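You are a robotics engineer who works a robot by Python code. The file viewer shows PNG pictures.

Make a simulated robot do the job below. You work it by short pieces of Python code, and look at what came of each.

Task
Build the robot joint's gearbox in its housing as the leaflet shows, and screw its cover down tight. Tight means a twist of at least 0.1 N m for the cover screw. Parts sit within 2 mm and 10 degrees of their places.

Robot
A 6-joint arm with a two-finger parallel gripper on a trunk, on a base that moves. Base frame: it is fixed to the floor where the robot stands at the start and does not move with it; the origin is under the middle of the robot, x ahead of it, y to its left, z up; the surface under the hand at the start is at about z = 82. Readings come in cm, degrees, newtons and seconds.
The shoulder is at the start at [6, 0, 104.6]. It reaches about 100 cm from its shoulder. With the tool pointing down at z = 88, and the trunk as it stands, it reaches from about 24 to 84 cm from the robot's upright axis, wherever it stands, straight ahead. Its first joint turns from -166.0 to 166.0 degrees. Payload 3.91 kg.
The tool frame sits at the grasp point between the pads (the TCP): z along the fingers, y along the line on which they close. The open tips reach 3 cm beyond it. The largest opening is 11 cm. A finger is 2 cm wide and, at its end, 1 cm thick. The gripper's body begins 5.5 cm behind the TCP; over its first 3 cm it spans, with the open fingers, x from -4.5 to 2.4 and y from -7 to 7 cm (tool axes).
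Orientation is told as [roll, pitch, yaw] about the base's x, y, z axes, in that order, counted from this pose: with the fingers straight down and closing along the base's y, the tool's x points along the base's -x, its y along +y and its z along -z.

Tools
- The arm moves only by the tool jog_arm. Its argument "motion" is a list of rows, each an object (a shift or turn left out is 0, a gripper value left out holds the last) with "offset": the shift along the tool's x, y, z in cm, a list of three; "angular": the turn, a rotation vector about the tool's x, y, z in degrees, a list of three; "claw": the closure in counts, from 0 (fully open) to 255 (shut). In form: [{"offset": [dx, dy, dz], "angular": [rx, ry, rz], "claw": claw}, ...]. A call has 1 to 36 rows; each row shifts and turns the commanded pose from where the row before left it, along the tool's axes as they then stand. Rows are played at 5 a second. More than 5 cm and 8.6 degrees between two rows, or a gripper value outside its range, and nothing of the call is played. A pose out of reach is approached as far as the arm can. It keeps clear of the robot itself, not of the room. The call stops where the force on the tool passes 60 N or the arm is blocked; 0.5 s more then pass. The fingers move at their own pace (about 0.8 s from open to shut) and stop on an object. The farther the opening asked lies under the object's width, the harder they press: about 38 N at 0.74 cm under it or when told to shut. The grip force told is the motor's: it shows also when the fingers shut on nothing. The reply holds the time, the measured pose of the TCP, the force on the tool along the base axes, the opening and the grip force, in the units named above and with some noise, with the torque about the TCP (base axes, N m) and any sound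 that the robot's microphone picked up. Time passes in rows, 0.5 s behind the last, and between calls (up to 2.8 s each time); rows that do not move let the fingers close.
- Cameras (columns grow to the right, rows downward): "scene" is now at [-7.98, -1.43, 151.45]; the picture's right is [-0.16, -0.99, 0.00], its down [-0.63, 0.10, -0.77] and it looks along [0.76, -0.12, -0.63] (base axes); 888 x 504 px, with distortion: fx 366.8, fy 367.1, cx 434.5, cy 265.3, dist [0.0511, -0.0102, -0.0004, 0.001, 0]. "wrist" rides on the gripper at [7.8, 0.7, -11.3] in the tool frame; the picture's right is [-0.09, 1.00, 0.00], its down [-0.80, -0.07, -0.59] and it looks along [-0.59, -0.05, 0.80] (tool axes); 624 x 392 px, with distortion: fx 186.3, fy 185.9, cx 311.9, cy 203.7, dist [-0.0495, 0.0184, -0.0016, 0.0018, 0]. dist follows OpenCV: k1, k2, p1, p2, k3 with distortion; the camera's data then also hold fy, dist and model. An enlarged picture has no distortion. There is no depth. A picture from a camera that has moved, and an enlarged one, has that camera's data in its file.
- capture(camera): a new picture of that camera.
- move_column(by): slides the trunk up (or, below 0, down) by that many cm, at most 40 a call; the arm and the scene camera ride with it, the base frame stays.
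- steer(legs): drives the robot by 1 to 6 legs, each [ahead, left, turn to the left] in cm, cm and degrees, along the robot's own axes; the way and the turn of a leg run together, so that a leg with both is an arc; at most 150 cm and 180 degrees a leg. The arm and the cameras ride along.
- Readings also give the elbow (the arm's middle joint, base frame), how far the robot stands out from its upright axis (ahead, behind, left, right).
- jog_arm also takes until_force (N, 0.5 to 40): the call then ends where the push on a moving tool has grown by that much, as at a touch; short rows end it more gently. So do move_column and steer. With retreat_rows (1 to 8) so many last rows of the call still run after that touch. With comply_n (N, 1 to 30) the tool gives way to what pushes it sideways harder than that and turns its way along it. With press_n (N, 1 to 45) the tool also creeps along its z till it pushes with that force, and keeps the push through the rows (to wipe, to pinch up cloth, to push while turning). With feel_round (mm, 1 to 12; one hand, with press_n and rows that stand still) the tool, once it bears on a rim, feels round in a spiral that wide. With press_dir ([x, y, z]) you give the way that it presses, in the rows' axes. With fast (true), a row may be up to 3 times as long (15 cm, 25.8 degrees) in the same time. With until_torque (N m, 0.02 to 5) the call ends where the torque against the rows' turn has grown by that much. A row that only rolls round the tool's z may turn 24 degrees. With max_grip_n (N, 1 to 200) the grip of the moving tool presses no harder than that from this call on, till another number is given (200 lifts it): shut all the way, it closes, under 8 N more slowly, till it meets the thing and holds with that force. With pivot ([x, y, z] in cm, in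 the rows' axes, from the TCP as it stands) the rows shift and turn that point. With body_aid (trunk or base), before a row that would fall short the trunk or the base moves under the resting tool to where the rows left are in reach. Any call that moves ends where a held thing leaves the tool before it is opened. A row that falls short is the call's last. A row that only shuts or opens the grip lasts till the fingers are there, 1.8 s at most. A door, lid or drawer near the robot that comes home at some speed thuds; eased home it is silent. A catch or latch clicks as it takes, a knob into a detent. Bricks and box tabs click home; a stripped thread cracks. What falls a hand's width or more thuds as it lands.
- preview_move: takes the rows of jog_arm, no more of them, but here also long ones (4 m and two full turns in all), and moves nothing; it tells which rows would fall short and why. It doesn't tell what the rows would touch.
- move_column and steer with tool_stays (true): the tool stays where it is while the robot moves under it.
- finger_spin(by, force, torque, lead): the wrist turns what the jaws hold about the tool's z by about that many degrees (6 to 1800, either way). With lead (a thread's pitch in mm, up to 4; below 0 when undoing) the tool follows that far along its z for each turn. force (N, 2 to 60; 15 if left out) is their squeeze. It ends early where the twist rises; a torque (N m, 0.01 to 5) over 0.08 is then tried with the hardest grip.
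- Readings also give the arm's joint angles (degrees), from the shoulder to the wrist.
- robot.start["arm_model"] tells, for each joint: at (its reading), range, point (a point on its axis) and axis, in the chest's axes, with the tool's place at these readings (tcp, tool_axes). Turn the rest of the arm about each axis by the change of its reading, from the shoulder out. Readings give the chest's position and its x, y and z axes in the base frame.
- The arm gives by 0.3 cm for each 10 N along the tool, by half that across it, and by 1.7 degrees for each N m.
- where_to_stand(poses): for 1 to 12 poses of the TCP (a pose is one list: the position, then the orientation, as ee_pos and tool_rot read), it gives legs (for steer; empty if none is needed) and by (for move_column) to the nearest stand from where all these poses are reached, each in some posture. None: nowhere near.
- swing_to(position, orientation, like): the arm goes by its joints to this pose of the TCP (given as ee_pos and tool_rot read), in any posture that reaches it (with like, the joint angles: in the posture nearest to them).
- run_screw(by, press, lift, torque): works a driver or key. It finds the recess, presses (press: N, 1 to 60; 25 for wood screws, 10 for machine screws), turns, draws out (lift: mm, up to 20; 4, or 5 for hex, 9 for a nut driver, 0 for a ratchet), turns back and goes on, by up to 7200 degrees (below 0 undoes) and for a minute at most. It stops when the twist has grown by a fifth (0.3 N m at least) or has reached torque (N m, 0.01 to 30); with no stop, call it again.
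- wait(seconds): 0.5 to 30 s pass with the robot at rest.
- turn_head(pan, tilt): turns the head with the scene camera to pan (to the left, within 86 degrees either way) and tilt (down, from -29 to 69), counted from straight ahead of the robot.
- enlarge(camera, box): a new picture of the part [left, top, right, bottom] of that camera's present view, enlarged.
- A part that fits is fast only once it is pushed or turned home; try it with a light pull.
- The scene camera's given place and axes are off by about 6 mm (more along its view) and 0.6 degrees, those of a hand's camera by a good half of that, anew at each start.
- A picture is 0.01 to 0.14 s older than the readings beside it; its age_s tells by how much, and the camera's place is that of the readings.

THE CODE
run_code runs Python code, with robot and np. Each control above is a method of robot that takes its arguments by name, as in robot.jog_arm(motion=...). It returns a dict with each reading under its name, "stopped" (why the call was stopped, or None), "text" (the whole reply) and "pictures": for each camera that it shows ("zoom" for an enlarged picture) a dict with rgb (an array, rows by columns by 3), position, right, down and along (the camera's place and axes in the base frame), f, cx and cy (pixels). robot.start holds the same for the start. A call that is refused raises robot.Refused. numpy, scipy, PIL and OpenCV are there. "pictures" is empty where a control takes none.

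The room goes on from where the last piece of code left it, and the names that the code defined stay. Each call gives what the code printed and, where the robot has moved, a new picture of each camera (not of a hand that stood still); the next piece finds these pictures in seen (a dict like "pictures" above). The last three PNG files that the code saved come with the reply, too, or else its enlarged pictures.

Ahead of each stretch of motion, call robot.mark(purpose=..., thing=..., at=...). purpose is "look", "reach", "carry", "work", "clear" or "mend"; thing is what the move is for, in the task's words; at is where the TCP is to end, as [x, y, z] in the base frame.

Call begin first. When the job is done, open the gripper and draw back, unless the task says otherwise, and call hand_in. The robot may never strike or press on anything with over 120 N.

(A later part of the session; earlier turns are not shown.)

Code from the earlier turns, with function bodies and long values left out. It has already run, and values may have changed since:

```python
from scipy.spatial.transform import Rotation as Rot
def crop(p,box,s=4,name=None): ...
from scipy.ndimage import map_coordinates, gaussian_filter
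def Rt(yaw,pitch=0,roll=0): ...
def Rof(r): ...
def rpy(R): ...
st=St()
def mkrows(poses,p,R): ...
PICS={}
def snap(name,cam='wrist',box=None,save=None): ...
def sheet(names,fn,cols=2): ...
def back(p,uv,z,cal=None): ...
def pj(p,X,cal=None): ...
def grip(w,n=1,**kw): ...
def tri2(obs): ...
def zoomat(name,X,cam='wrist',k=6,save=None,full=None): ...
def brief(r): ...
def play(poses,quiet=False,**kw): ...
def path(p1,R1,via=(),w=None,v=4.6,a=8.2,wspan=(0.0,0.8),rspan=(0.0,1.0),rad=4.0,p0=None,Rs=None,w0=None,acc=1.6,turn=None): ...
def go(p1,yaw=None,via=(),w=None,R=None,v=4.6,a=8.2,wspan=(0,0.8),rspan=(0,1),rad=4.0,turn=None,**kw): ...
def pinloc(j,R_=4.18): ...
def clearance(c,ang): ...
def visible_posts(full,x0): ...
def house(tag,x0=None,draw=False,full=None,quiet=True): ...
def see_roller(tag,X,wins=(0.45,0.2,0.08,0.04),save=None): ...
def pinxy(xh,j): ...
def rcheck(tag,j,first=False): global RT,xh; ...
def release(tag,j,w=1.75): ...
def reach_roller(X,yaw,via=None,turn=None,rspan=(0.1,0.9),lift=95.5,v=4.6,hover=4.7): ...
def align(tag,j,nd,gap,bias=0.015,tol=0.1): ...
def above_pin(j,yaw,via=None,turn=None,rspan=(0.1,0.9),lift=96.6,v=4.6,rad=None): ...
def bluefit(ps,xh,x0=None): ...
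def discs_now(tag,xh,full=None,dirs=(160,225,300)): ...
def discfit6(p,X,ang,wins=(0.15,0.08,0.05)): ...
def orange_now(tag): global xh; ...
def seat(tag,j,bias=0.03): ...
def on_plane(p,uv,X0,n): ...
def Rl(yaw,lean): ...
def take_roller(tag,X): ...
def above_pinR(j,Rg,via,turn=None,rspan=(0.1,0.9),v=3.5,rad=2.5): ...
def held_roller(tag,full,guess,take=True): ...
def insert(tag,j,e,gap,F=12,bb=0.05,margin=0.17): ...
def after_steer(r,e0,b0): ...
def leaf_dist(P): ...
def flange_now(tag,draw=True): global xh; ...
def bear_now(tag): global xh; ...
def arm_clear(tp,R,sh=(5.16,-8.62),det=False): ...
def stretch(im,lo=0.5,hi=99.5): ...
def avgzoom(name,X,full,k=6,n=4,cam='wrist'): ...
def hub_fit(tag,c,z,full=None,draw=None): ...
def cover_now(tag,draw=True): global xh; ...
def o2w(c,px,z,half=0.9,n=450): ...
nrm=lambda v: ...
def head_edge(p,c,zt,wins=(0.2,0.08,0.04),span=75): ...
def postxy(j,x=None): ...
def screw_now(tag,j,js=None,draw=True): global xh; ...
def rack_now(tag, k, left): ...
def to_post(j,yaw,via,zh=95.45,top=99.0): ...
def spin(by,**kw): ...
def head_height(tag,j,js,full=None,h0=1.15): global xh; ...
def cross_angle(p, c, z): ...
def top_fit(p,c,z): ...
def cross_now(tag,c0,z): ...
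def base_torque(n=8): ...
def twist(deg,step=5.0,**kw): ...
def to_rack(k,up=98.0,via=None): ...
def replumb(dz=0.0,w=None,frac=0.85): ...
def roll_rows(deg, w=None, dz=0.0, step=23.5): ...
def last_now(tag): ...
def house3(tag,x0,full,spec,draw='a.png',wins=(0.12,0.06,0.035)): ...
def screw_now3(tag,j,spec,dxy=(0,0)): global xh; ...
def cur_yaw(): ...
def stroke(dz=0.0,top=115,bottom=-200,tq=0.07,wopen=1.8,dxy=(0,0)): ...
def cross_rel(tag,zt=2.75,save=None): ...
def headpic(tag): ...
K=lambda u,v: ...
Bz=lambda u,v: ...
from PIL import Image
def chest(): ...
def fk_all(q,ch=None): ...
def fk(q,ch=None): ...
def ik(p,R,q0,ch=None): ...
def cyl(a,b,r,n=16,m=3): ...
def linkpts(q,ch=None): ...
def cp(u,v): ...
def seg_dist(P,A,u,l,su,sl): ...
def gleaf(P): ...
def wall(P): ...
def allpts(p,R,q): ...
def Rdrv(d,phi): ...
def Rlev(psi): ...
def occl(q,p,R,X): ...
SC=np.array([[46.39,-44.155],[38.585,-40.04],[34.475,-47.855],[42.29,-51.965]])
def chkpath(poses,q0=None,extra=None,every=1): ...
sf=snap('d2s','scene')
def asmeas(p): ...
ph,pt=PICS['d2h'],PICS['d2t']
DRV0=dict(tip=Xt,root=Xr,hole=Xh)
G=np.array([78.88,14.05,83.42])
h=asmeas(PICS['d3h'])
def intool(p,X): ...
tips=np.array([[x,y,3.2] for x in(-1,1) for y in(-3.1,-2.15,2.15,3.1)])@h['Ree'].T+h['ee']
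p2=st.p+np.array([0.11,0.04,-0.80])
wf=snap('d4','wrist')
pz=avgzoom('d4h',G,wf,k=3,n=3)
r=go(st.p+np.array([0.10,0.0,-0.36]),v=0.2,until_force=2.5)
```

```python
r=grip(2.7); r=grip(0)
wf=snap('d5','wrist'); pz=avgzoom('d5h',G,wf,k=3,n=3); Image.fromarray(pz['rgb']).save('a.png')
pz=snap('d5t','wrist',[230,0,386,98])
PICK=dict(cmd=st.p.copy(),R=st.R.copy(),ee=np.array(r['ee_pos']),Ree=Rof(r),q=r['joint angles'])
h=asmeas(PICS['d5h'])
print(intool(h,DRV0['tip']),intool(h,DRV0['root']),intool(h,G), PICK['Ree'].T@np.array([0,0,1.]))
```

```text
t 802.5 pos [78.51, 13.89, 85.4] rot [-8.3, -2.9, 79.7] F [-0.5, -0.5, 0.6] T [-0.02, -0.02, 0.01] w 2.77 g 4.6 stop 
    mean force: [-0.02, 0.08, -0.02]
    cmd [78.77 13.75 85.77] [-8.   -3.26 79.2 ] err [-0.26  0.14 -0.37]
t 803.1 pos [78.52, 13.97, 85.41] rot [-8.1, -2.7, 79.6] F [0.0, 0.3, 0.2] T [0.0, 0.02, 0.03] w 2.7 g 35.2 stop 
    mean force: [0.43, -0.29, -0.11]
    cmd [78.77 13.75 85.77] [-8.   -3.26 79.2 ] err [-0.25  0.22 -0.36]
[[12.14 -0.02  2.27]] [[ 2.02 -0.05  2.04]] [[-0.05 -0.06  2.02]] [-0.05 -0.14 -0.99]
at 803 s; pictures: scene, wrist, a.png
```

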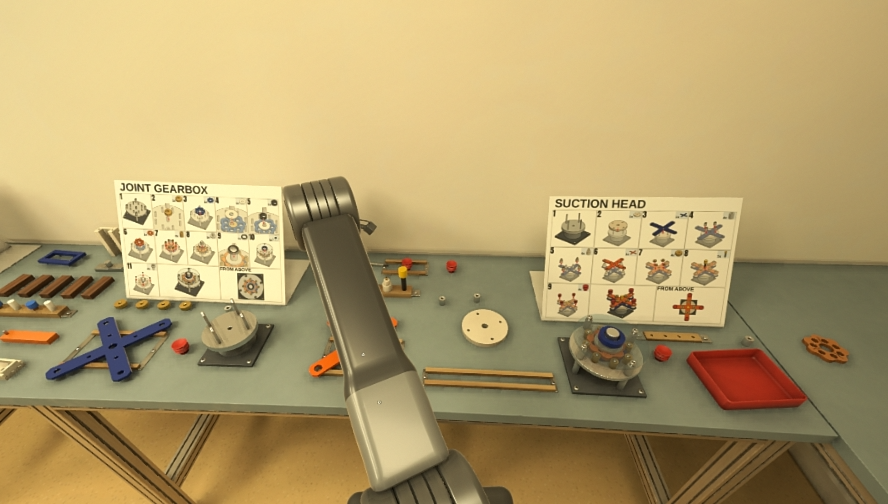

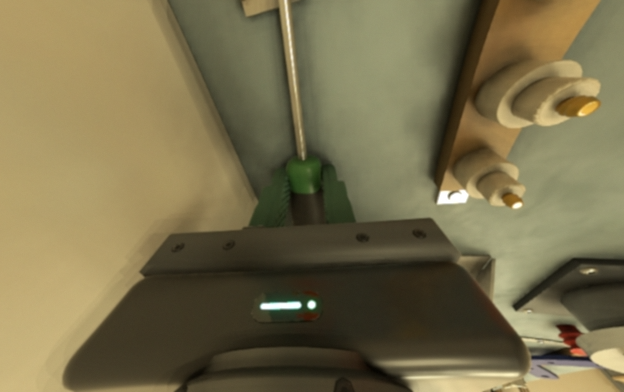

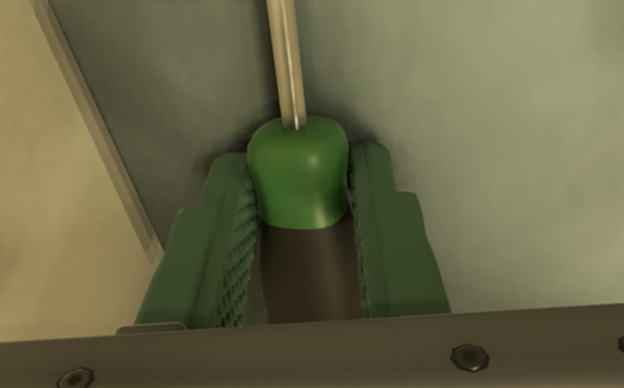

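```python
TIP=np.array([12.14,0,2.35])
DRV=np.array([[x,y,2.2+z] for x,rr in [(12.2,0.1),(7,0.3),(2,1.4),(-4,1.7),(-8.6,1.7)] for y,z in [(rr,0),(-rr,0),(0,rr),(0,-rr)]])
def opose(j,psi,ztip,tip=None):
    R=Rlev(psi); return np.r_[SC[j],ztip]-R@(TIP if tip is None else tip),R
def chkjoint(qa,qb,n=12):
    for s in np.linspace(0,1,n+1):
        q=qa+(qb-qa)*s; p,R=fk(q); A=allpts(p,R,q); A['drv']=DRV@R.T+p; P=np.concatenate(list(A.values()))
        hd=np.hypot(P[:,0]-40.44,P[:,1]+46)<9
        print('%.2f'%s,p.round(1),'tip',(p+R@TIP).round(1),'gl %.1f sl %.1f wall %.1f minz %.1f overH %s'%(gleaf(P),leaf_dist(P),wall(P),P[:,2].min(),P[hd,2].min().round(1) if hd.any() else None))
pB,RB=opose(1,-98,98.0); qB,e=ik(pB,RB,[12,42,0,100,85,-88,-35]); print(pB,rpy(RB),qB,e)
pA=np.array([62.0,3.0,106.0]); 
ps1=path(pA,st.R,via=[st.p-st.R[:,2]*3.5,st.p+np.array([-2.5,-2.5,10])],rad=6,v=4.0)
qA=chkpath(ps1,extra=DRV)
chkjoint(qA,qB)
```

```text
solution.py:74: UserWarning: Gimbal lock detected. Setting third angle to zero since it is not possible to uniquely determine all angles.
[ 38.91 -37.71 110.14] [-98. -90.   0.] [ 12.83  32.96   0.   100.57  86.72 -86.46 -46.31] 4.531442433831291e-14
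0 [78.6 13.7 87. ] [-22.  73.   0.  32.  -2.  66. -56.] dq 1 lim 30 e 0.00 gl 1.7 sl 41.6 wall 1.0 minz 83.3
1 [78.1 13.3 89.4] [-22.  71.   0.  34.  -2.  67. -56.] dq 3 lim 32 e 0.00 gl 3.1 sl 41.0 wall 1.5 minz 85.7
2 [77.1 12.3 92.9] [-22.  67.   0.  37.  -2.  68. -57.] dq 4 lim 35 e 0.00 gl 5.8 sl 39.7 wall 2.3 minz 89.2
3 [75.4 10.9 95.8] [-21.  62.   0.  42.  -2.  68. -57.] dq 5 lim 40 e 0.00 gl 9.0 sl 37.9 wall 3.9 minz 92.1
4 [72.9  9.3 98.1] [-21.  56.   0.  49.  -2.  66. -58.] dq 7 lim 47 e 0.00 gl 8.9 sl 35.6 wall 6.3 minz 94.4
5 [ 70.2   7.8 100.1] [-20.  51.   0.  55.  -1.  65. -58.] dq 7 lim 50 e 0.00 gl 10.3 sl 33.5 wall 8.8 minz 96.4
6 [ 67.5   6.2 102.1] [-20.  46.   0.  61.  -1.  64. -59.] dq 6 lim 51 e 0.00 gl 12.3 sl 31.7 wall 11.4 minz 98.4
7 [ 64.7   4.6 104. ] [-19.  41.   0.  67.  -1.  63. -59.] dq 5 lim 52 e 0.00 gl 14.8 sl 30.2 wall 14.0 minz 100.4
8 [ 62.9   3.5 105.3] [-19.  38.   0.  70.  -1.  63. -60.] dq 3 lim 52 e 0.00 gl 16.7 sl 29.4 wall 15.7 minz 101.7
9 [ 62.   3. 106.] [-19.  36.   0.  71.  -1.  63. -60.] dq 2 lim 52 e 0.00 gl 17.7 sl 29.1 wall 16.6 minz 102.3
0.00 [ 62.   3. 106.] tip [ 60.1  -8.8 103. ] gl 17.7 sl 29.1 wall 16.6 minz 102.3 overH None
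0.08 [ 64.3   3.1 105.1] tip [61.7 -7.7 99.8] gl 16.2 sl 29.7 wall 15.0 minz 99.8 overH None
0.17 [ 66.7   2.3 105. ] tip [63.5 -7.1 97.7] gl 16.6 sl 29.7 wall 12.2 minz 97.8 overH None
0.25 [ 68.9   0.3 105.6] tip [65.4 -7.4 96.6] gl 19.0 sl 28.4 wall 9.1 minz 96.6 overH None
0.33 [ 70.6  -3.  106.5] tip [67.1 -9.  96.3] gl 23.2 sl 26.8 wall 6.5 minz 96.2 overH None
0.42 [ 71.4  -7.5 107.5] tip [ 68.3 -11.8  96.3] gl 29.4 sl 23.7 wall 4.7 minz 96.3 overH None
0.50 [ 71.  -13.  108.4] tip [ 68.5 -15.8  96.7] gl 34.6 sl 19.7 wall 4.7 minz 96.6 overH None
0.58 [ 69.1 -19.  109.1] tip [ 67.4 -20.7  97. ] gl 37.7 sl 16.5 wall 6.6 minz 97.0 overH None
0.67 [ 65.5 -25.  109.5] tip [ 64.7 -26.1  97.2] gl 39.9 sl 10.8 wall 10.6 minz 97.2 overH None
0.75 [ 60.4 -30.4 109.7] tip [ 60.3 -31.3  97.4] gl 42.2 sl 6.6 wall 16.6 minz 97.3 overH None
0.83 [ 53.9 -34.5 109.7] tip [ 54.2 -35.7  97.4] gl 44.5 sl 8.2 wall 23.6 minz 97.4 overH None
0.92 [ 46.5 -37.1 109.8] tip [ 46.8 -38.8  97.6] gl 46.8 sl 14.3 wall 27.8 minz 97.5 overH 107.6
1.00 [ 38.9 -37.7 110.1] tip [ 38.6 -40.   98. ] gl 49.2 sl 20.9 wall 29.2 minz 97.9 overH 97.9
at 803 s; pictures: none, as the robot has not moved
```

```python
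import warnings; warnings.filterwarnings('ignore')
pA=np.array([53.0,2.0,107.0])
ps1=path(pA,st.R,via=[st.p-st.R[:,2]*3.5,st.p+np.array([-2.5,-2.5,11])],rad=6,v=4.2)
qA=chkpath(ps1,extra=DRV,every=2); chkjoint(qA,qB,8)
robot.mark(purpose='carry',thing='screwdriver',at=[float(x) for x in opose(1,-98,92.3)[0]])
r=play(ps1); print(r['joint angles'])
wf=snap('d6','wrist'); pz=avgzoom('d6h',st.p+st.R@[0,0,2],wf,k=3,n=2); Image.fromarray(pz['rgb']).save('a.png')
pz=snap('d6t','wrist',[230,0,386,98]); sheet(['d5t','d6t'],'b.png')
```

```text
0 [78.6 13.7 87. ] [-22.  73.   0.  32.  -2.  66. -56.] dq 1 lim 30 e 0.00 gl 1.7 sl 41.6 wall 1.0 minz 83.4
2 [77.2 12.4 93.1] [-22.  67.   0.  36.  -2.  69. -57.] dq 4 lim 34 e 0.00 gl 5.7 sl 39.8 wall 2.2 minz 89.4
4 [72.6  9.8 98.3] [-21.  56.   0.  49.  -2.  66. -57.] dq 8 lim 47 e 0.00 gl 8.4 sl 36.0 wall 6.6 minz 94.6
6 [ 66.1   7.2 101.2] [-21.  45.   0.  64.  -2.  62. -57.] dq 7 lim 53 e 0.00 gl 11.5 sl 32.6 wall 12.9 minz 97.6
8 [ 59.6   4.6 104.1] [-21.  35.   0.  77.  -2.  59. -57.] dq 6 lim 56 e 0.00 gl 17.0 sl 30.8 wall 19.2 minz 100.4
10 [ 54.1   2.4 106.5] [-21.  27.   0.  86.  -2.  59. -57.] dq 3 lim 56 e 0.00 gl 22.6 sl 30.7 wall 24.4 minz 102.8
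11 [ 53.   2. 107.] [-21.  25.   0.  87.  -2.  59. -57.] dq 2 lim 56 e 0.00 gl 23.7 sl 30.8 wall 25.5 minz 103.3
0.00 [ 53.   2. 107.] tip [ 51.1  -9.8 104. ] gl 23.7 sl 30.8 wall 25.5 minz 103.3 overH None
0.12 [ 57.3   2.5 105.9] tip [54.2 -7.7 99.6] gl 20.2 sl 30.8 wall 21.9 minz 99.6 overH None
0.25 [ 61.7   0.3 106.4] tip [58.  -7.3 97.5] gl 21.2 sl 30.1 wall 16.2 minz 97.5 overH None
0.38 [ 65.1  -4.8 107.8] tip [61.5 -9.8 97. ] gl 27.1 sl 27.1 wall 11.4 minz 97.0 overH None
0.50 [ 66.1 -12.5 109.1] tip [ 63.5 -15.2  97.3] gl 35.9 sl 21.8 wall 9.6 minz 97.3 overH None
0.62 [ 63.8 -21.5 110. ] tip [ 62.5 -22.8  97.7] gl 40.4 sl 14.6 wall 12.1 minz 97.7 overH None
0.75 [ 57.9 -29.8 110.2] tip [ 57.7 -30.8  97.9] gl 43.0 sl 8.4 wall 19.1 minz 97.8 overH None
0.88 [ 49.  -35.6 110.1] tip [ 49.4 -37.1  97.8] gl 45.9 sl 12.4 wall 28.0 minz 97.8 overH None
1.00 [ 38.9 -37.7 110.1] tip [ 38.6 -40.   98. ] gl 49.2 sl 20.9 wall 29.2 minz 97.9 overH 97.9
t 806.3 pos [52.63, 2.09, 106.79] rot [-8.2, -2.9, 79.7] F [-0.4, 0.4, -0.9] T [0.0, 0.0, 0.0] w 2.7 g 34.4 stop 
    cmd [ 53.   2. 107.] [-8.   -3.26 79.2 ] err [-0.37  0.09 -0.21]
[-21.4, 25.2, 0.0, 88.1, -2.2, 58.3, -56.9]
at 806 s; pictures: scene, wrist, a.png, b.png
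```

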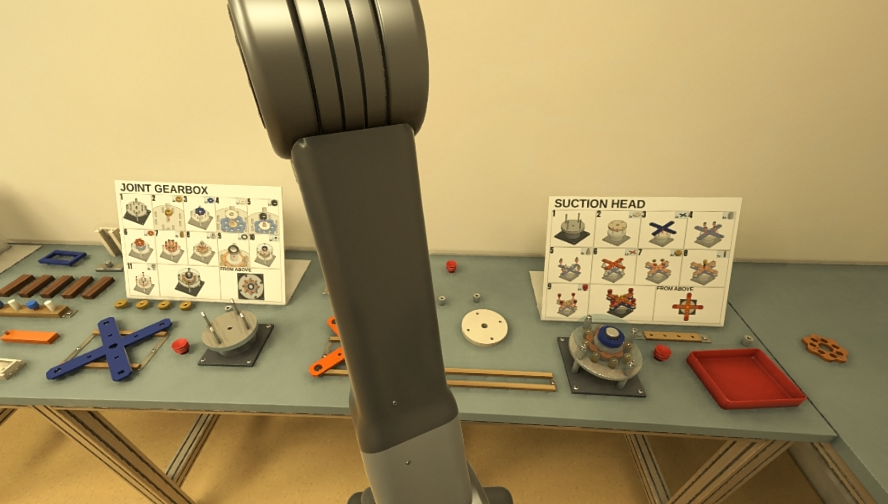

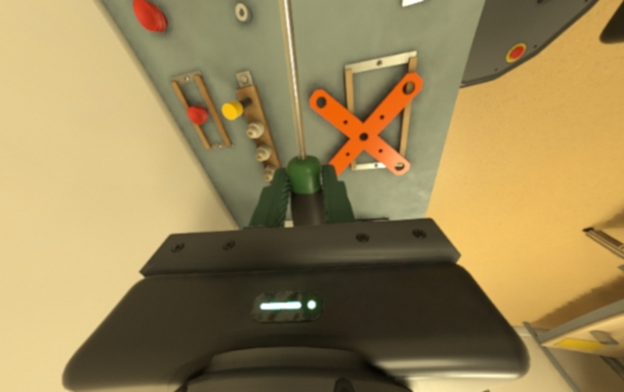

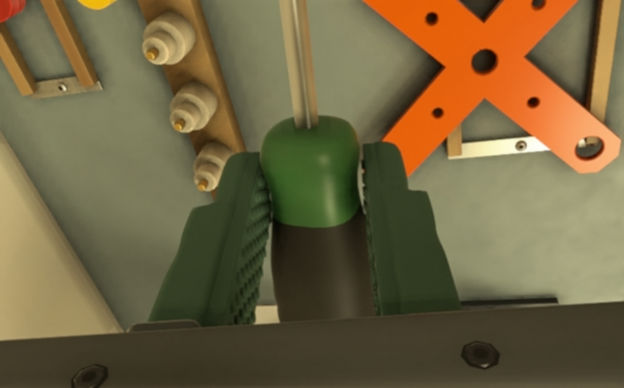

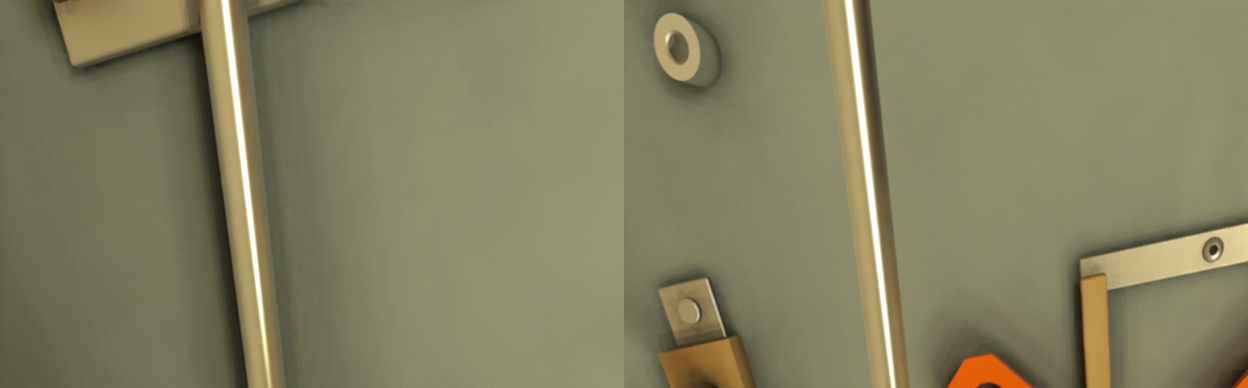

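```python
def sync(r,p=None,R=None):
    st.r=r; st.p=np.array(r['ee_pos'],float) if p is None else p.copy(); st.R=Rof(r) if R is None else R.copy()
print(np.abs(Rt(0,-90,-98)-RB).max())
r=robot.swing_to(position=[float(x) for x in pB],orientation=[-98.0,-90.0,0.0],like=[float(x) for x in qB])
print(r['text']); sync(r,pB,RB)
print('rot err',Rot.from_matrix(Rof(r)@RB.T).as_rotvec(degrees=True),'pos err',np.array(r['ee_pos'])-pB)
sf=snap('d7s','scene'); pz=zoomat('d7sz',np.r_[SC[1],99],'scene',k=4,full=sf,save='a.png')
```

```text
1.6653345369377348e-16
Traceback (most recent call last):
  File "code217", line 4, in <module>
    r=robot.swing_to(position=[float(x) for x in pB],orientation=[-98.0,-90.0,0.0],like=[float(x) for x in qB])
Refused: it found no way there; nothing moved
at 806 s; pictures: scene, wrist
```

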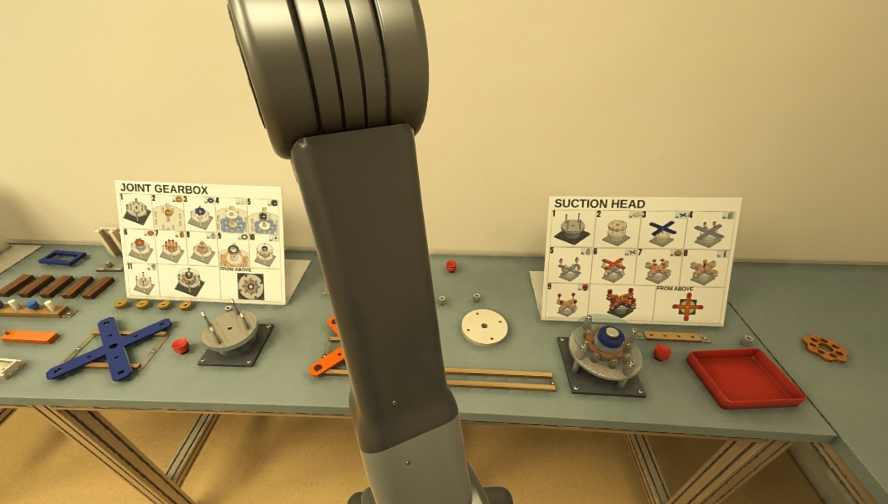

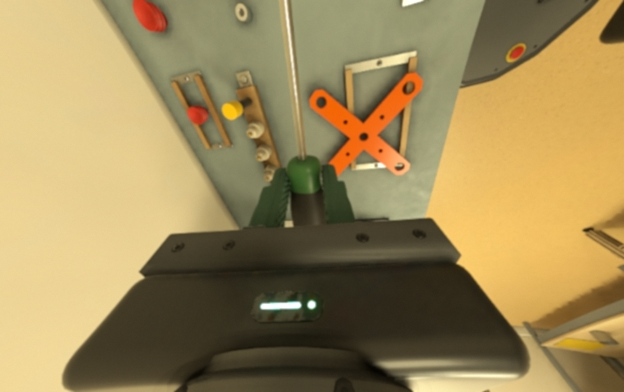

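```python
qA=np.array(st.r['joint angles'])
def dev(qa,qb):
    P=np.array([fk(qa+(qb-qa)*s)[0] for s in np.linspace(0,1,21)]); d=P[-1]-P[0]; t=np.clip((P-P[0])@d/(d@d),0,1)
    return np.linalg.norm(P-P[0]-t[:,None]*d,axis=1).max().round(1),(P[:,2].min()-min(P[0,2],P[-1,2])).round(1)
print(dev(qA,qB))
for psi in (-98,-85,-70,-55):
    for X in ([38.585,-40.04,98],[41,-33,98],[43,-27,98]):
        R=Rlev(psi); p=np.array(X)-R@TIP; q,e=ik(p,R,qB); print(psi,X,q.round(0),dev(qA,q))
pv=robot.preview_move(motion=mkrows([(pB,RB,None)],st.p,st.R)); print(pv['text'])
```

```text
(np.float64(18.2), np.float64(-1.0))
-98 [38.585, -40.04, 98] [ 13.  33.   0. 100.  87. -87. -46.] (np.float64(18.2), np.float64(-1.1))
-98 [41, -33, 98] [  3.  34.   0.  98.  93. -94. -47.] (np.float64(17.8), np.float64(-0.9))
-98 [43, -27, 98] [  -5.   36.    0.   95.   98. -100.  -49.] (np.float64(17.7), np.float64(-0.8))
-85 [38.585, -40.04, 98] [ 13.  29.   0. 109.  77. -78. -41.] (np.float64(15.5), np.float64(-1.5))
-85 [41, -33, 98] [  2.  30.   0. 106.  85. -86. -43.] (np.float64(14.8), np.float64(-1.3))
-85 [43, -27, 98] [ -7.  32.   0. 103.  91. -91. -45.] (np.float64(14.6), np.float64(-1.1))
-70 [38.585, -40.04, 98] [ 14.  26.   0. 118.  61. -70. -31.] (np.float64(12.8), np.float64(-2.2))
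-70 [41, -33, 98] [  2.  26.   0. 116.  73. -77. -36.] (np.float64(11.7), np.float64(-1.8))
-70 [43, -27, 98] [ -8.  28.   0. 112.  81. -82. -40.] (np.float64(11.2), np.float64(-1.5))
-55 [38.585, -40.04, 98] [ 20.  24.   0. 126.  39. -66. -19.] (np.float64(11.3), np.float64(-3.2))
-55 [41, -33, 98] [  4.  23.   0. 124.  55. -70. -26.] (np.float64(9.6), np.float64(-2.7))
-55 [43, -27, 98] [ -7.  24.   0. 121.  67. -74. -32.] (np.float64(8.4), np.float64(-2.2))
every row is in reach
at 806 s; pictures: scene, wrist
```

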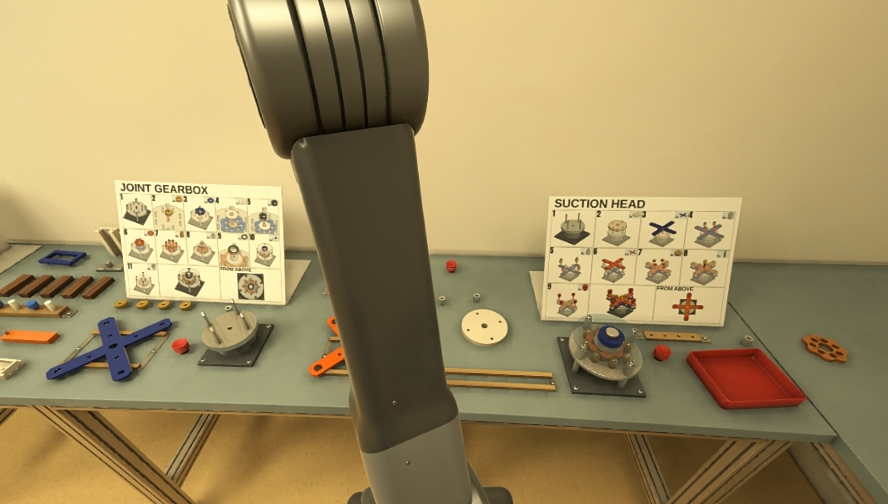

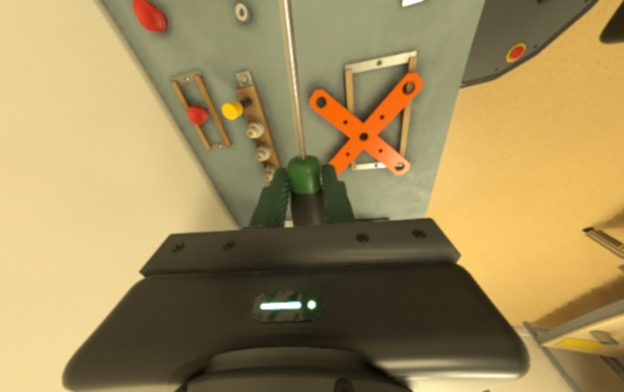

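```python
for psi,X in ((-85,[39.5,-37,98]),(-70,[40,-35,98]),(-55,[41,-33,99])):
    R=Rlev(psi); p=np.array(X)-R@TIP; q,e=ik(p,R,qB)
    try:
        r=robot.swing_to(position=[float(x) for x in p],orientation=[float(psi),-90.0,0.0],like=[float(x) for x in q])
    except robot.Refused as ex:
        print(psi,'refused',ex); continue
    print(psi,q.round(1)); print(r['text']); sync(r,p,R); SW=(p.copy(),R.copy(),q.copy(),psi)
    print('rot err',Rot.from_matrix(Rof(r)@R.T).as_rotvec(degrees=True),'pos err',np.array(r['ee_pos'])-p)
    sf=snap('d7s','scene'); pz=zoomat('d7sz',p+R@[4,0,0],'scene',k=4,full=sf,save='a.png')
    break
```

```text
-85 refused it found no way there; nothing moved
-70 refused it found no way there; nothing moved
-55 [  4.6  20.8   0.  123.9  56.  -68.4 -28.6]
time_s: 810.5
ee_pos: [39.73, -31.0, 111.06]
tool_rot: [113.6, -89.9, -168.7]
ft_force: [0.4, 0.2, -1.1]
torque: [0.03, 0.01, 0.02]
width: 2.7
gripper_force: 34.9
joint angles: [4.5, 21.0, 0.0, 123.8, 56.0, -68.6, -28.4]
elbow: [15.99, -9.7, 146.55]
trunk travel left (down, up): [-46.1, 7.9]
robot x, y, heading: [-0.84, -8.59, -0.2]
stands out: [44.1, 28.0, 28.0, 28.0]
chest position: [-0.65, -8.78, 104.59]
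chest axes: [[1.0, 0.0001, -0.0004], [-0.0001, 1.0, 0.0002], [0.0004, -0.0002, 1.0]]
head pan, tilt: [-2.1, 38.9]
rot err [ 0.02 -0.1  -0.1 ] pos err [ 0.08  0.07 -0.08]
at 810 s; pictures: scene, wrist, a.png
```

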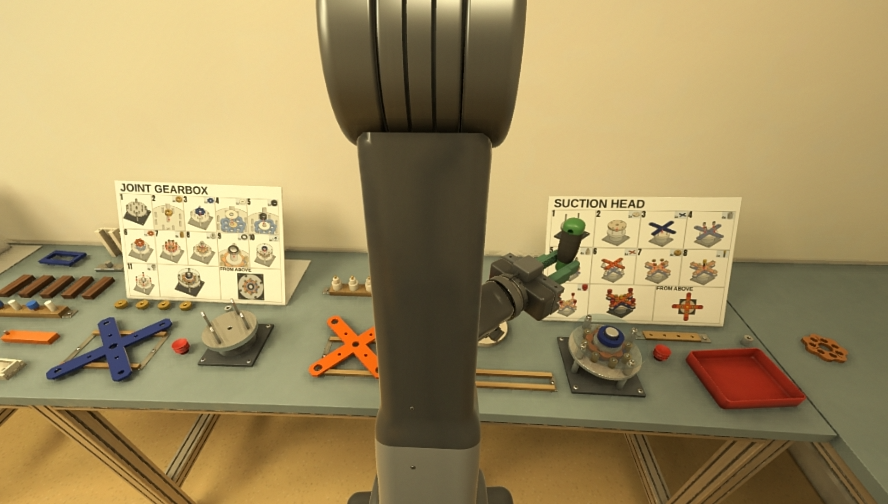

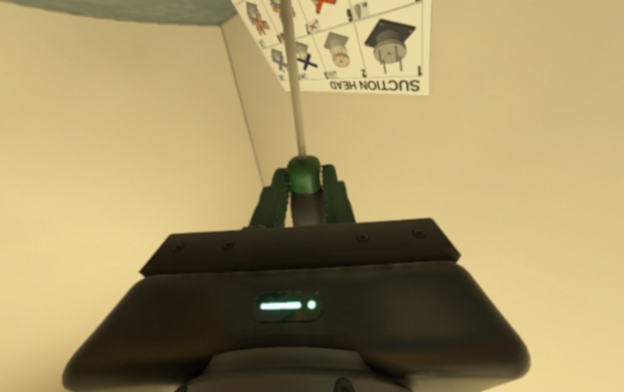

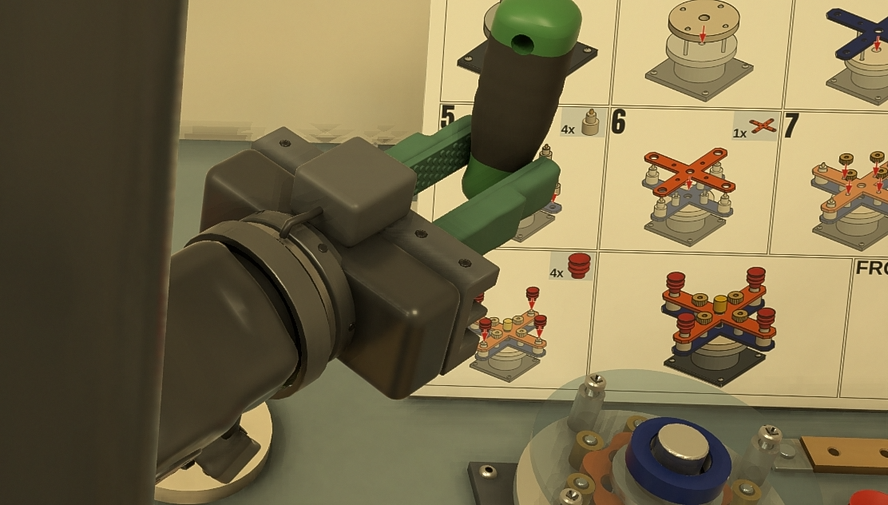

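```python
def tippath(X1,psi1,via=(),v=2.5,a=6.0,rad=2.0,rspan=(0,0.85),R1=None):
    X0=st.p+st.R@TIP; R1=Rlev(psi1) if R1 is None else R1
    ps=path(X1,R1,via=via,p0=X0,v=v,a=a,rad=rad,rspan=rspan)
    return [(q-Q@TIP,Q,None) for q,Q,_ in ps]
def rerr(r=None):
    r=r or st.r; R=Rof(r); X=np.array(r['ee_pos'])+R@TIP
    print('   tip meas',X.round(2),'cmd',(st.p+st.R@TIP).round(2),'psi %.1f'%np.degrees(np.arctan2(R[1,2],R[0,2])),'lean',np.degrees(R[:2,0]).round(2),'q',r['joint angles'])
    return X
ps_=tippath(np.r_[SC[1],92.3],-98,via=[np.r_[SC[1],95.0]])
chkpath(ps_,extra=DRV,every=2)
r=play(ps_); rerr()
sf=snap('d8s','scene'); pz=avgzoom('d8z',np.r_[SC[1],92.0],sf,k=12,n=4,cam='scene'); Image.fromarray(pz['rgb']).save('a.png')
pz=zoomat('d8w',np.r_[SC[1],100],'scene',k=3.5,full=sf,save='b.png')
pz=snap('d8t','wrist',[230,0,386,98]); sheet(['d6t','d8t'],'c.png')
```

```text
0 [ 39.6 -31.6 110.8] [  5.  22.   0. 122.  59. -70. -30.] dq 3 lim 30 e 0.00 gl 49.6 sl 20.6 wall 36.9 minz 98.6
2 [ 39.3 -33.4 109.7] [  6.  27.   0. 117.  68. -75. -33.] dq 4 lim 35 e 0.00 gl 48.0 sl 20.3 wall 37.2 minz 97.5
4 [ 39.1 -35.2 108.6] [  8.  31.   0. 111.  75. -79. -36.] dq 4 lim 36 e 0.00 gl 47.3 sl 20.1 wall 35.1 minz 96.4
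6 [ 38.9 -37.  107.3] [ 11.  36.   0. 105.  82. -84. -39.] dq 3 lim 31 e 0.00 gl 47.5 sl 19.9 wall 31.2 minz 95.1
8 [ 38.9 -37.7 105.2] [ 13.  41.   0. 101.  86. -87. -38.] dq 2 lim 28 e 0.00 gl 47.4 sl 18.5 wall 28.7 minz 93.0
9 [ 38.9 -37.7 104.4] [ 13.  42.   0. 101.  86. -87. -37.] dq 1 lim 28 e 0.00 gl 47.2 sl 18.2 wall 28.6 minz 92.2
t 813.3 pos [38.95, -37.7, 104.52] rot [-51.8, -89.8, -46.3] F [-0.1, 0.5, -0.6] T [0.03, -0.01, -0.01] w 2.7 g 35.2 stop 
    cmd [ 38.91 -37.71 104.44] [-98. -90.   0.] err [0.04 0.01 0.08]
   tip meas [ 38.59 -40.    92.38] cmd [ 38.58 -40.04  92.3 ] psi -98.1 lean [-0.14  0.14] q [12.7, 41.5, 0.0, 101.1, 86.3, -87.0, -37.4]
at 813 s; pictures: scene, wrist, a.png, b.png, c.png
```

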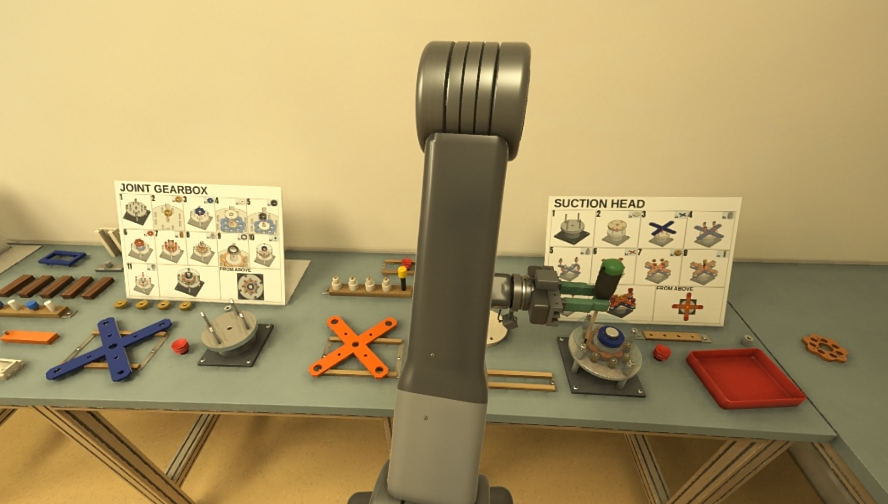

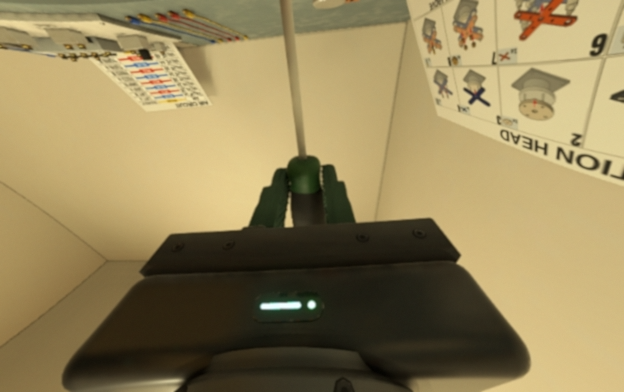

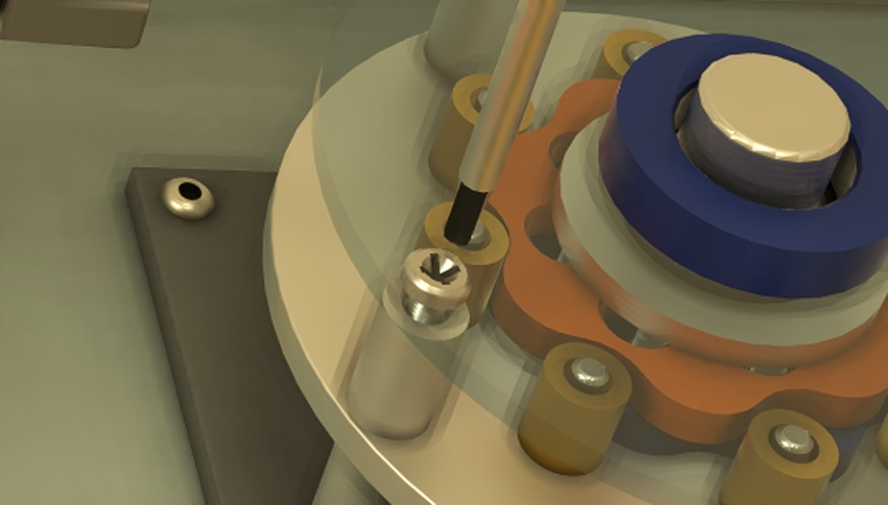

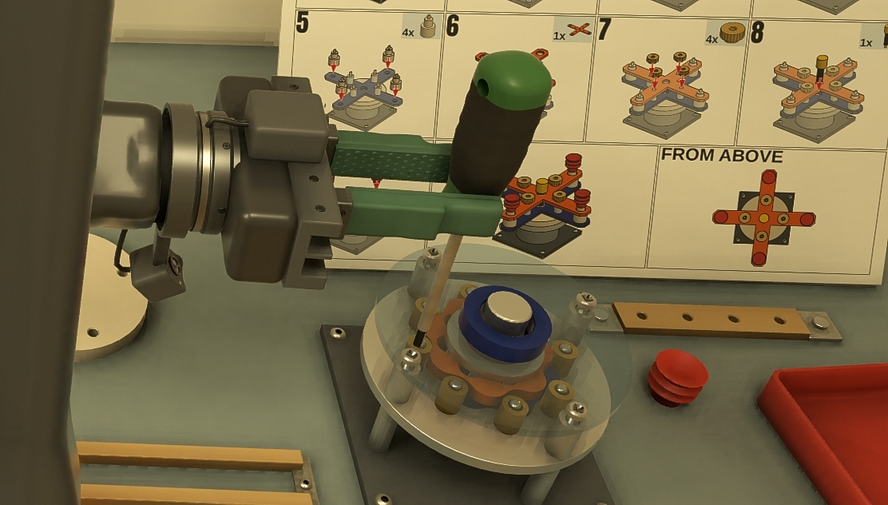

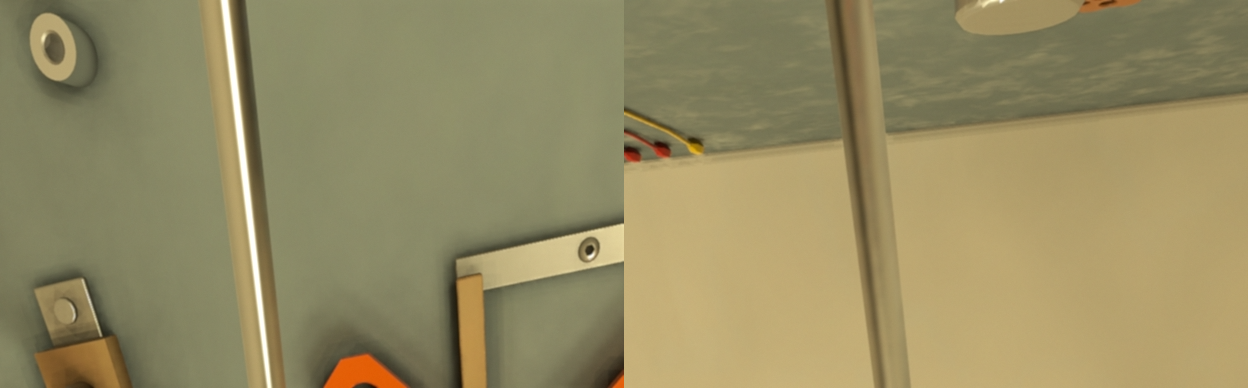

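```python
pz=PICS['d8z']; crop(pz,(380,160,520,320),6,'a.png')
print(pj(pz,np.r_[SC[1],91.28]),pj(pz,np.array(st.r['ee_pos'])+Rof(st.r)@TIP))
# shaft centre line in the hand camera -> tool y of the shaft
def shaft_y(p,ztool=2.3):
    g=gaussian_filter(p['rgb'].astype(float),(2,0.7,0)); out=[]
    for v in (15,100,200,300,375):
        gx=np.abs(np.gradient(g[v],axis=0)).sum(1); u0=226+(v-15)*0.108
        L=int(u0-32)+np.argmax(gx[int(u0-32):int(u0-13)]); Rr=int(u0+13)+np.argmax(gx[int(u0+13):int(u0+32)])
        X=on_plane(p,((L+Rr)/2,v),p['cmdp']+p['cmdR']@[0,0,ztool],p['cmdR'][:,2]); X=np.ravel(X)
        out.append(np.r_[(X-p['cmdp'])@p['cmdR'],L,Rr])
    return np.array(out)
print(shaft_y(PICS['d8t']))
```

```text
[[439.96 280.45]] [[453.58 238.  ]]
[[ 10.25  -0.02   2.3  210.   239.  ]
 [  9.45   0.05   2.3  221.   258.  ]
 [  8.4   -0.01   2.3  226.   268.  ]
 [  7.21  -0.01   2.3  239.   278.  ]
 [  6.2   -0.01   2.3  248.   285.  ]]
at 813 s; pictures: a.png
```

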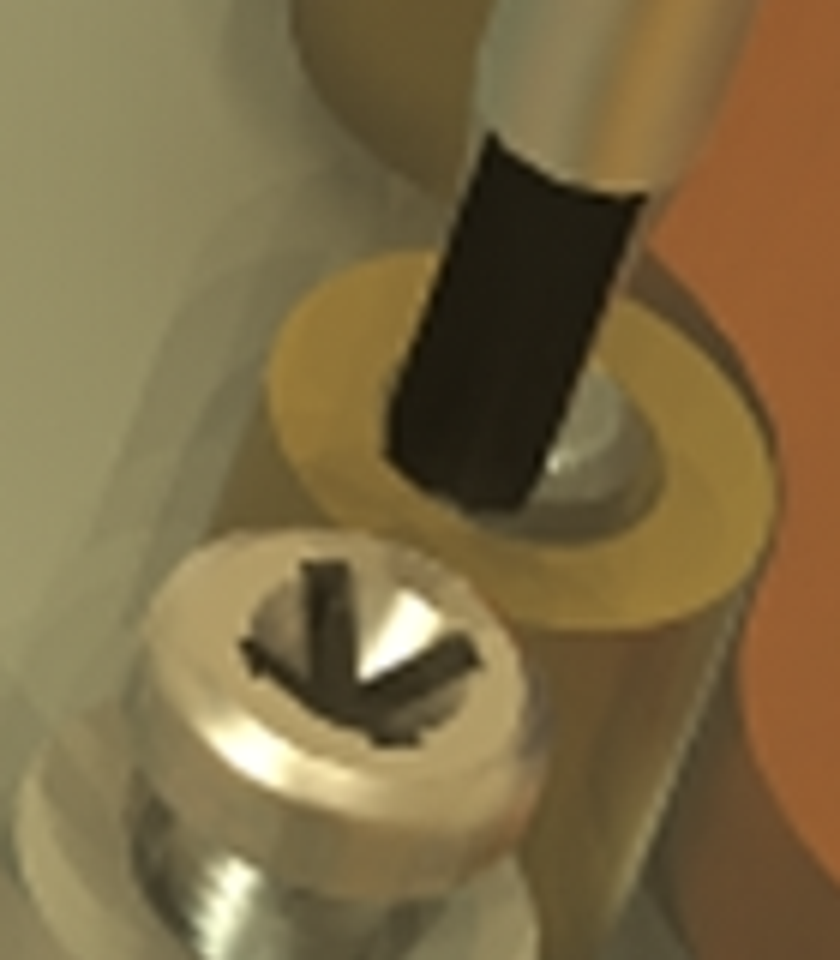

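```python
robot.mark(purpose='work',thing='cover screw',at=[float(x) for x in opose(1,-98,91.0)[0]])
X1=np.r_[SC[1]+[0.10,0.06],90.7]
ps_=tippath(X1,-98,via=[np.r_[X1[:2],91.9]],v=0.25,rad=0.2)
r=play(ps_,until_force=4); rerr()
sf=snap('d9s','scene'); pz=avgzoom('d9z',np.r_[SC[1],92.0],sf,k=12,n=4,cam='scene'); crop(pz,(380,160,520,320),6,'a.png')
```

```text
t 815.1 pos [39.0, -37.65, 103.53] rot [-66.9, -89.9, -31.0] F [-0.5, -0.5, -0.3] T [-0.03, -0.03, 0.01] w 2.7 g 34.6 stop stopped in row 6: the force on the tool changed by as much as was asked; the commanded pose now lies on the row's line, as far along as the tool got
    cmd [ 39.01 -37.65 103.53] [-98. -90.   0.] err [-0.01  0.    0.  ]
   tip meas [ 38.66 -39.97  91.39] cmd [ 38.68 -39.98  91.39] psi -97.9 lean [-0.09  0.05] q [12.5, 43.0, 0.0, 101.1, 86.3, -87.3, -35.9]
at 815 s; pictures: scene, wrist, a.png
```

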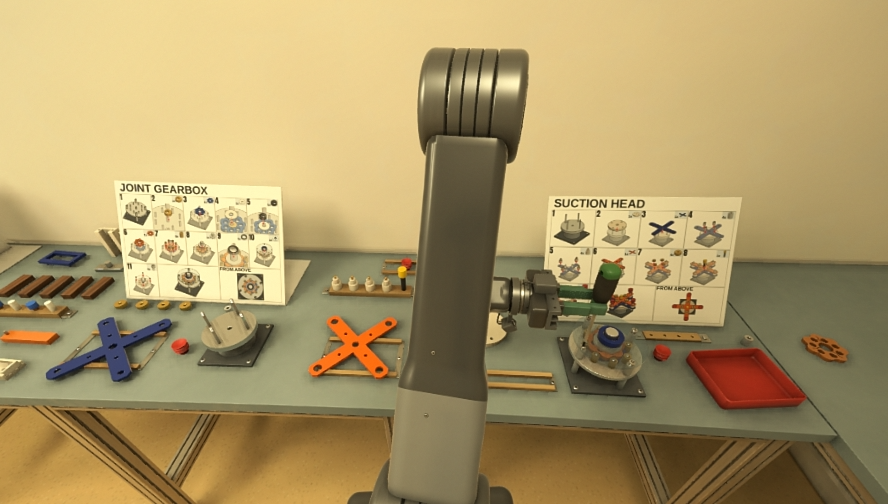

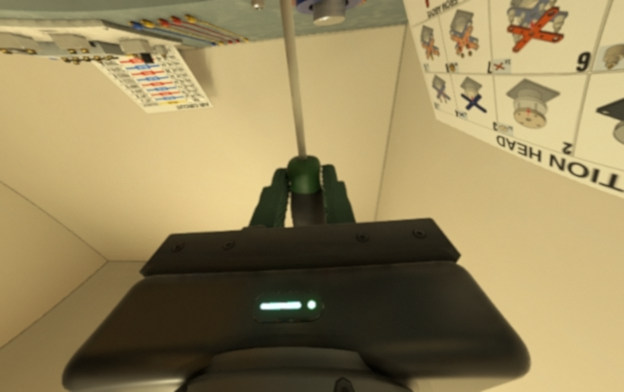

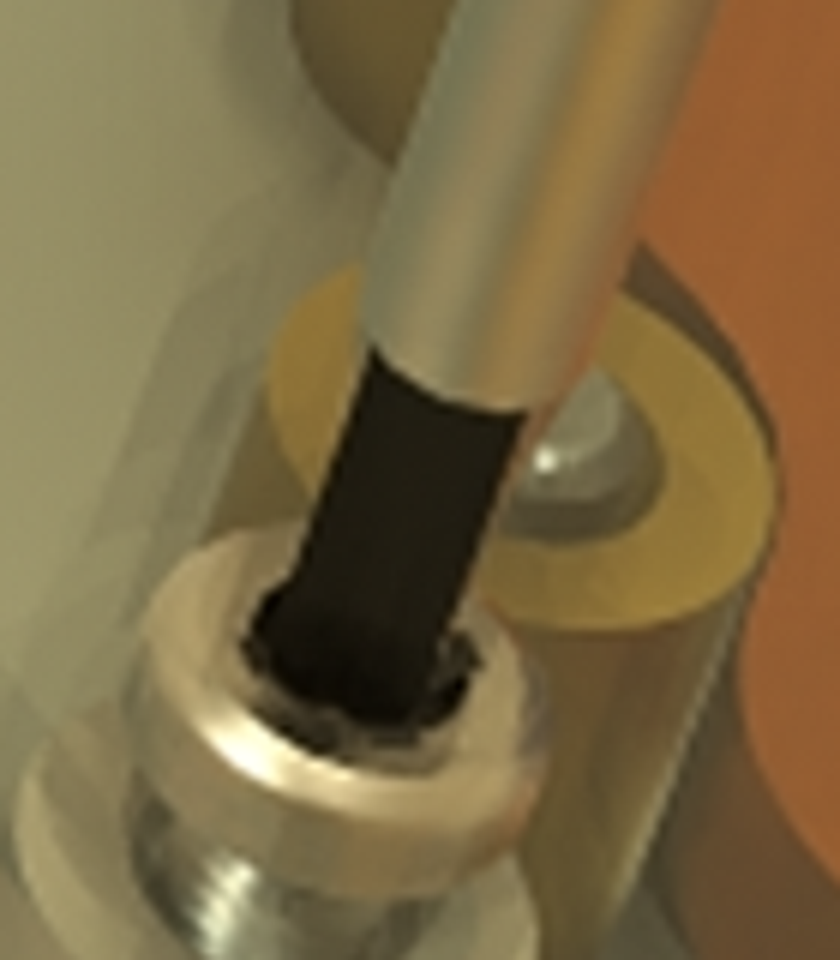

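```python
r=robot.jog_arm(motion=[{'offset':[0,0,0],'angular':[0,0,0]}]*5,press_n=10,press_dir=[1,0,0]); print(r['text'])
sync(r,None,st.R); rerr()
sf=snap('d10s','scene'); pz=avgzoom('d10z',np.r_[SC[1],92.0],sf,k=12,n=4,cam='scene'); crop(pz,(380,160,520,320),6,'a.png')
```

```text
time_s: 816.2
ee_pos: [38.91, -37.64, 103.44]
tool_rot: [170.0, -89.7, 92.0]
ft_force: [0.4, -0.2, 9.4]
mean force: [0.43, -0.02, 7.68]
torque: [-0.17, -0.04, -0.02]
width: 2.7
gripper_force: 35.4
joint angles: [12.5, 43.3, 0.0, 101.1, 86.1, -87.7, -35.4]
elbow: [30.6, -14.47, 139.13]
joints allow a turn about the tool's z of: [200.0, -130.0]
trunk travel left (down, up): [-46.1, 7.9]
robot x, y, heading: [-0.83, -8.59, -0.2]
stands out: [53.1, 28.0, 28.0, 32.1]
chest position: [-0.56, -8.78, 104.58]
chest axes: [[1.0, 0.0001, -0.0007], [-0.0001, 1.0, 0.0001], [0.0007, -0.0001, 1.0]]
head pan, tilt: [-2.1, 38.9]
   tip meas [ 38.59 -40.03  91.31] cmd [ 38.58 -39.97  91.3 ] psi -98.0 lean [ 0.01 -0.3 ] q [12.5, 43.3, 0.0, 101.1, 86.1, -87.7, -35.4]
at 816 s; pictures: scene, wrist, a.png
```

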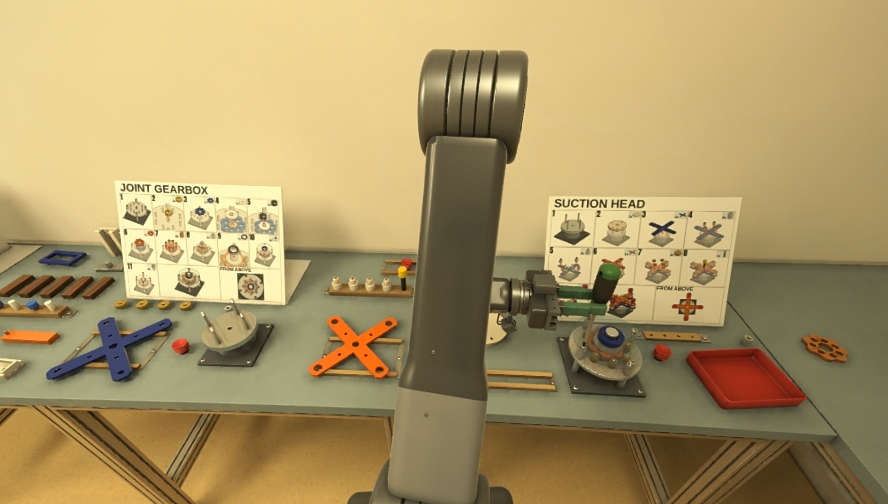

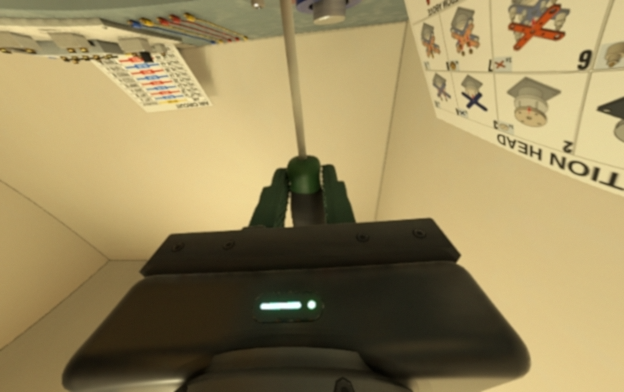

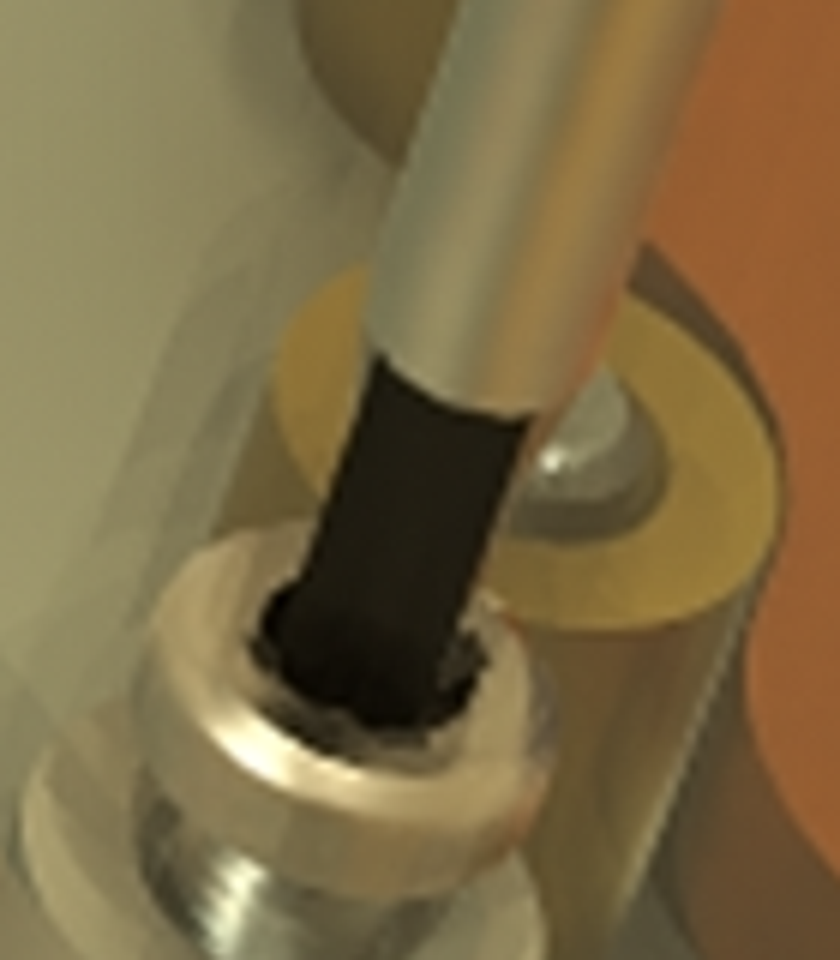

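```python
def axial(r):
    R=Rof(r); F=np.array(r['ft_force']); T=np.array(r['torque']); Tt=T-np.cross(R@TIP/100,F); T0=T-np.cross(R@np.array([0,0,TIP[2]])/100,F)
    return round(float(-T0@R[:,0]),3)
def drive(deg,step=2.5,press=10,tq=0.25,hold=0):
    n=int(np.ceil(abs(deg)/step))
    rows=[{'offset':[0,0,0],'angular':[deg/n,0,0]}]*n+[{'offset':[0,0,0],'angular':[0,0,0]}]*hold
    kw=dict(until_torque=tq) if tq else {}
    r=robot.jog_arm(motion=rows,press_n=press,press_dir=[1,0,0],pivot=[float(x) for x in TIP],**kw)
    sync(r); print('t',r['time_s'],'F',r['ft_force'],'T',r['torque'],'axial',axial(r),'w',r['width'],'stop:',r['stopped']); 
    for l in r['text'].split('\n'):
        if any(k in l for k in ('sound','heard','click','crack','mean')): print('   ',l)
    rerr(); return r
def look(tag,j,fn='a.png',z=92.0):
    sf=snap(tag+'s','scene'); pz=avgzoom(tag+'z',np.r_[SC[j],z],sf,k=12,n=4,cam='scene')
    u,v=pj(pz,np.r_[SC[j],91.28])[0]; u,v=int(u),int(v)-12
    return crop(pz,(u-60,v-108,u+80,v+52),6,fn)
r=drive(25)
look('d11',1)
```

```text
t 818.8 F [0.6, 0.2, -1.1] T [0.1, -0.03, 0.01] axial -0.0 w 2.7 stop: stopped in row 10: the torque grew by the amount asked; the commanded pose is now the measured one
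   tip meas [ 38.6  -39.94  91.18] cmd [ 38.6  -39.94  91.18] psi -119.5 lean [ 0.05 -0.09] q [15.6, 48.1, 0.0, 87.1, 99.9, -99.8, -43.7]
at 819 s; pictures: scene, wrist, a.png
```

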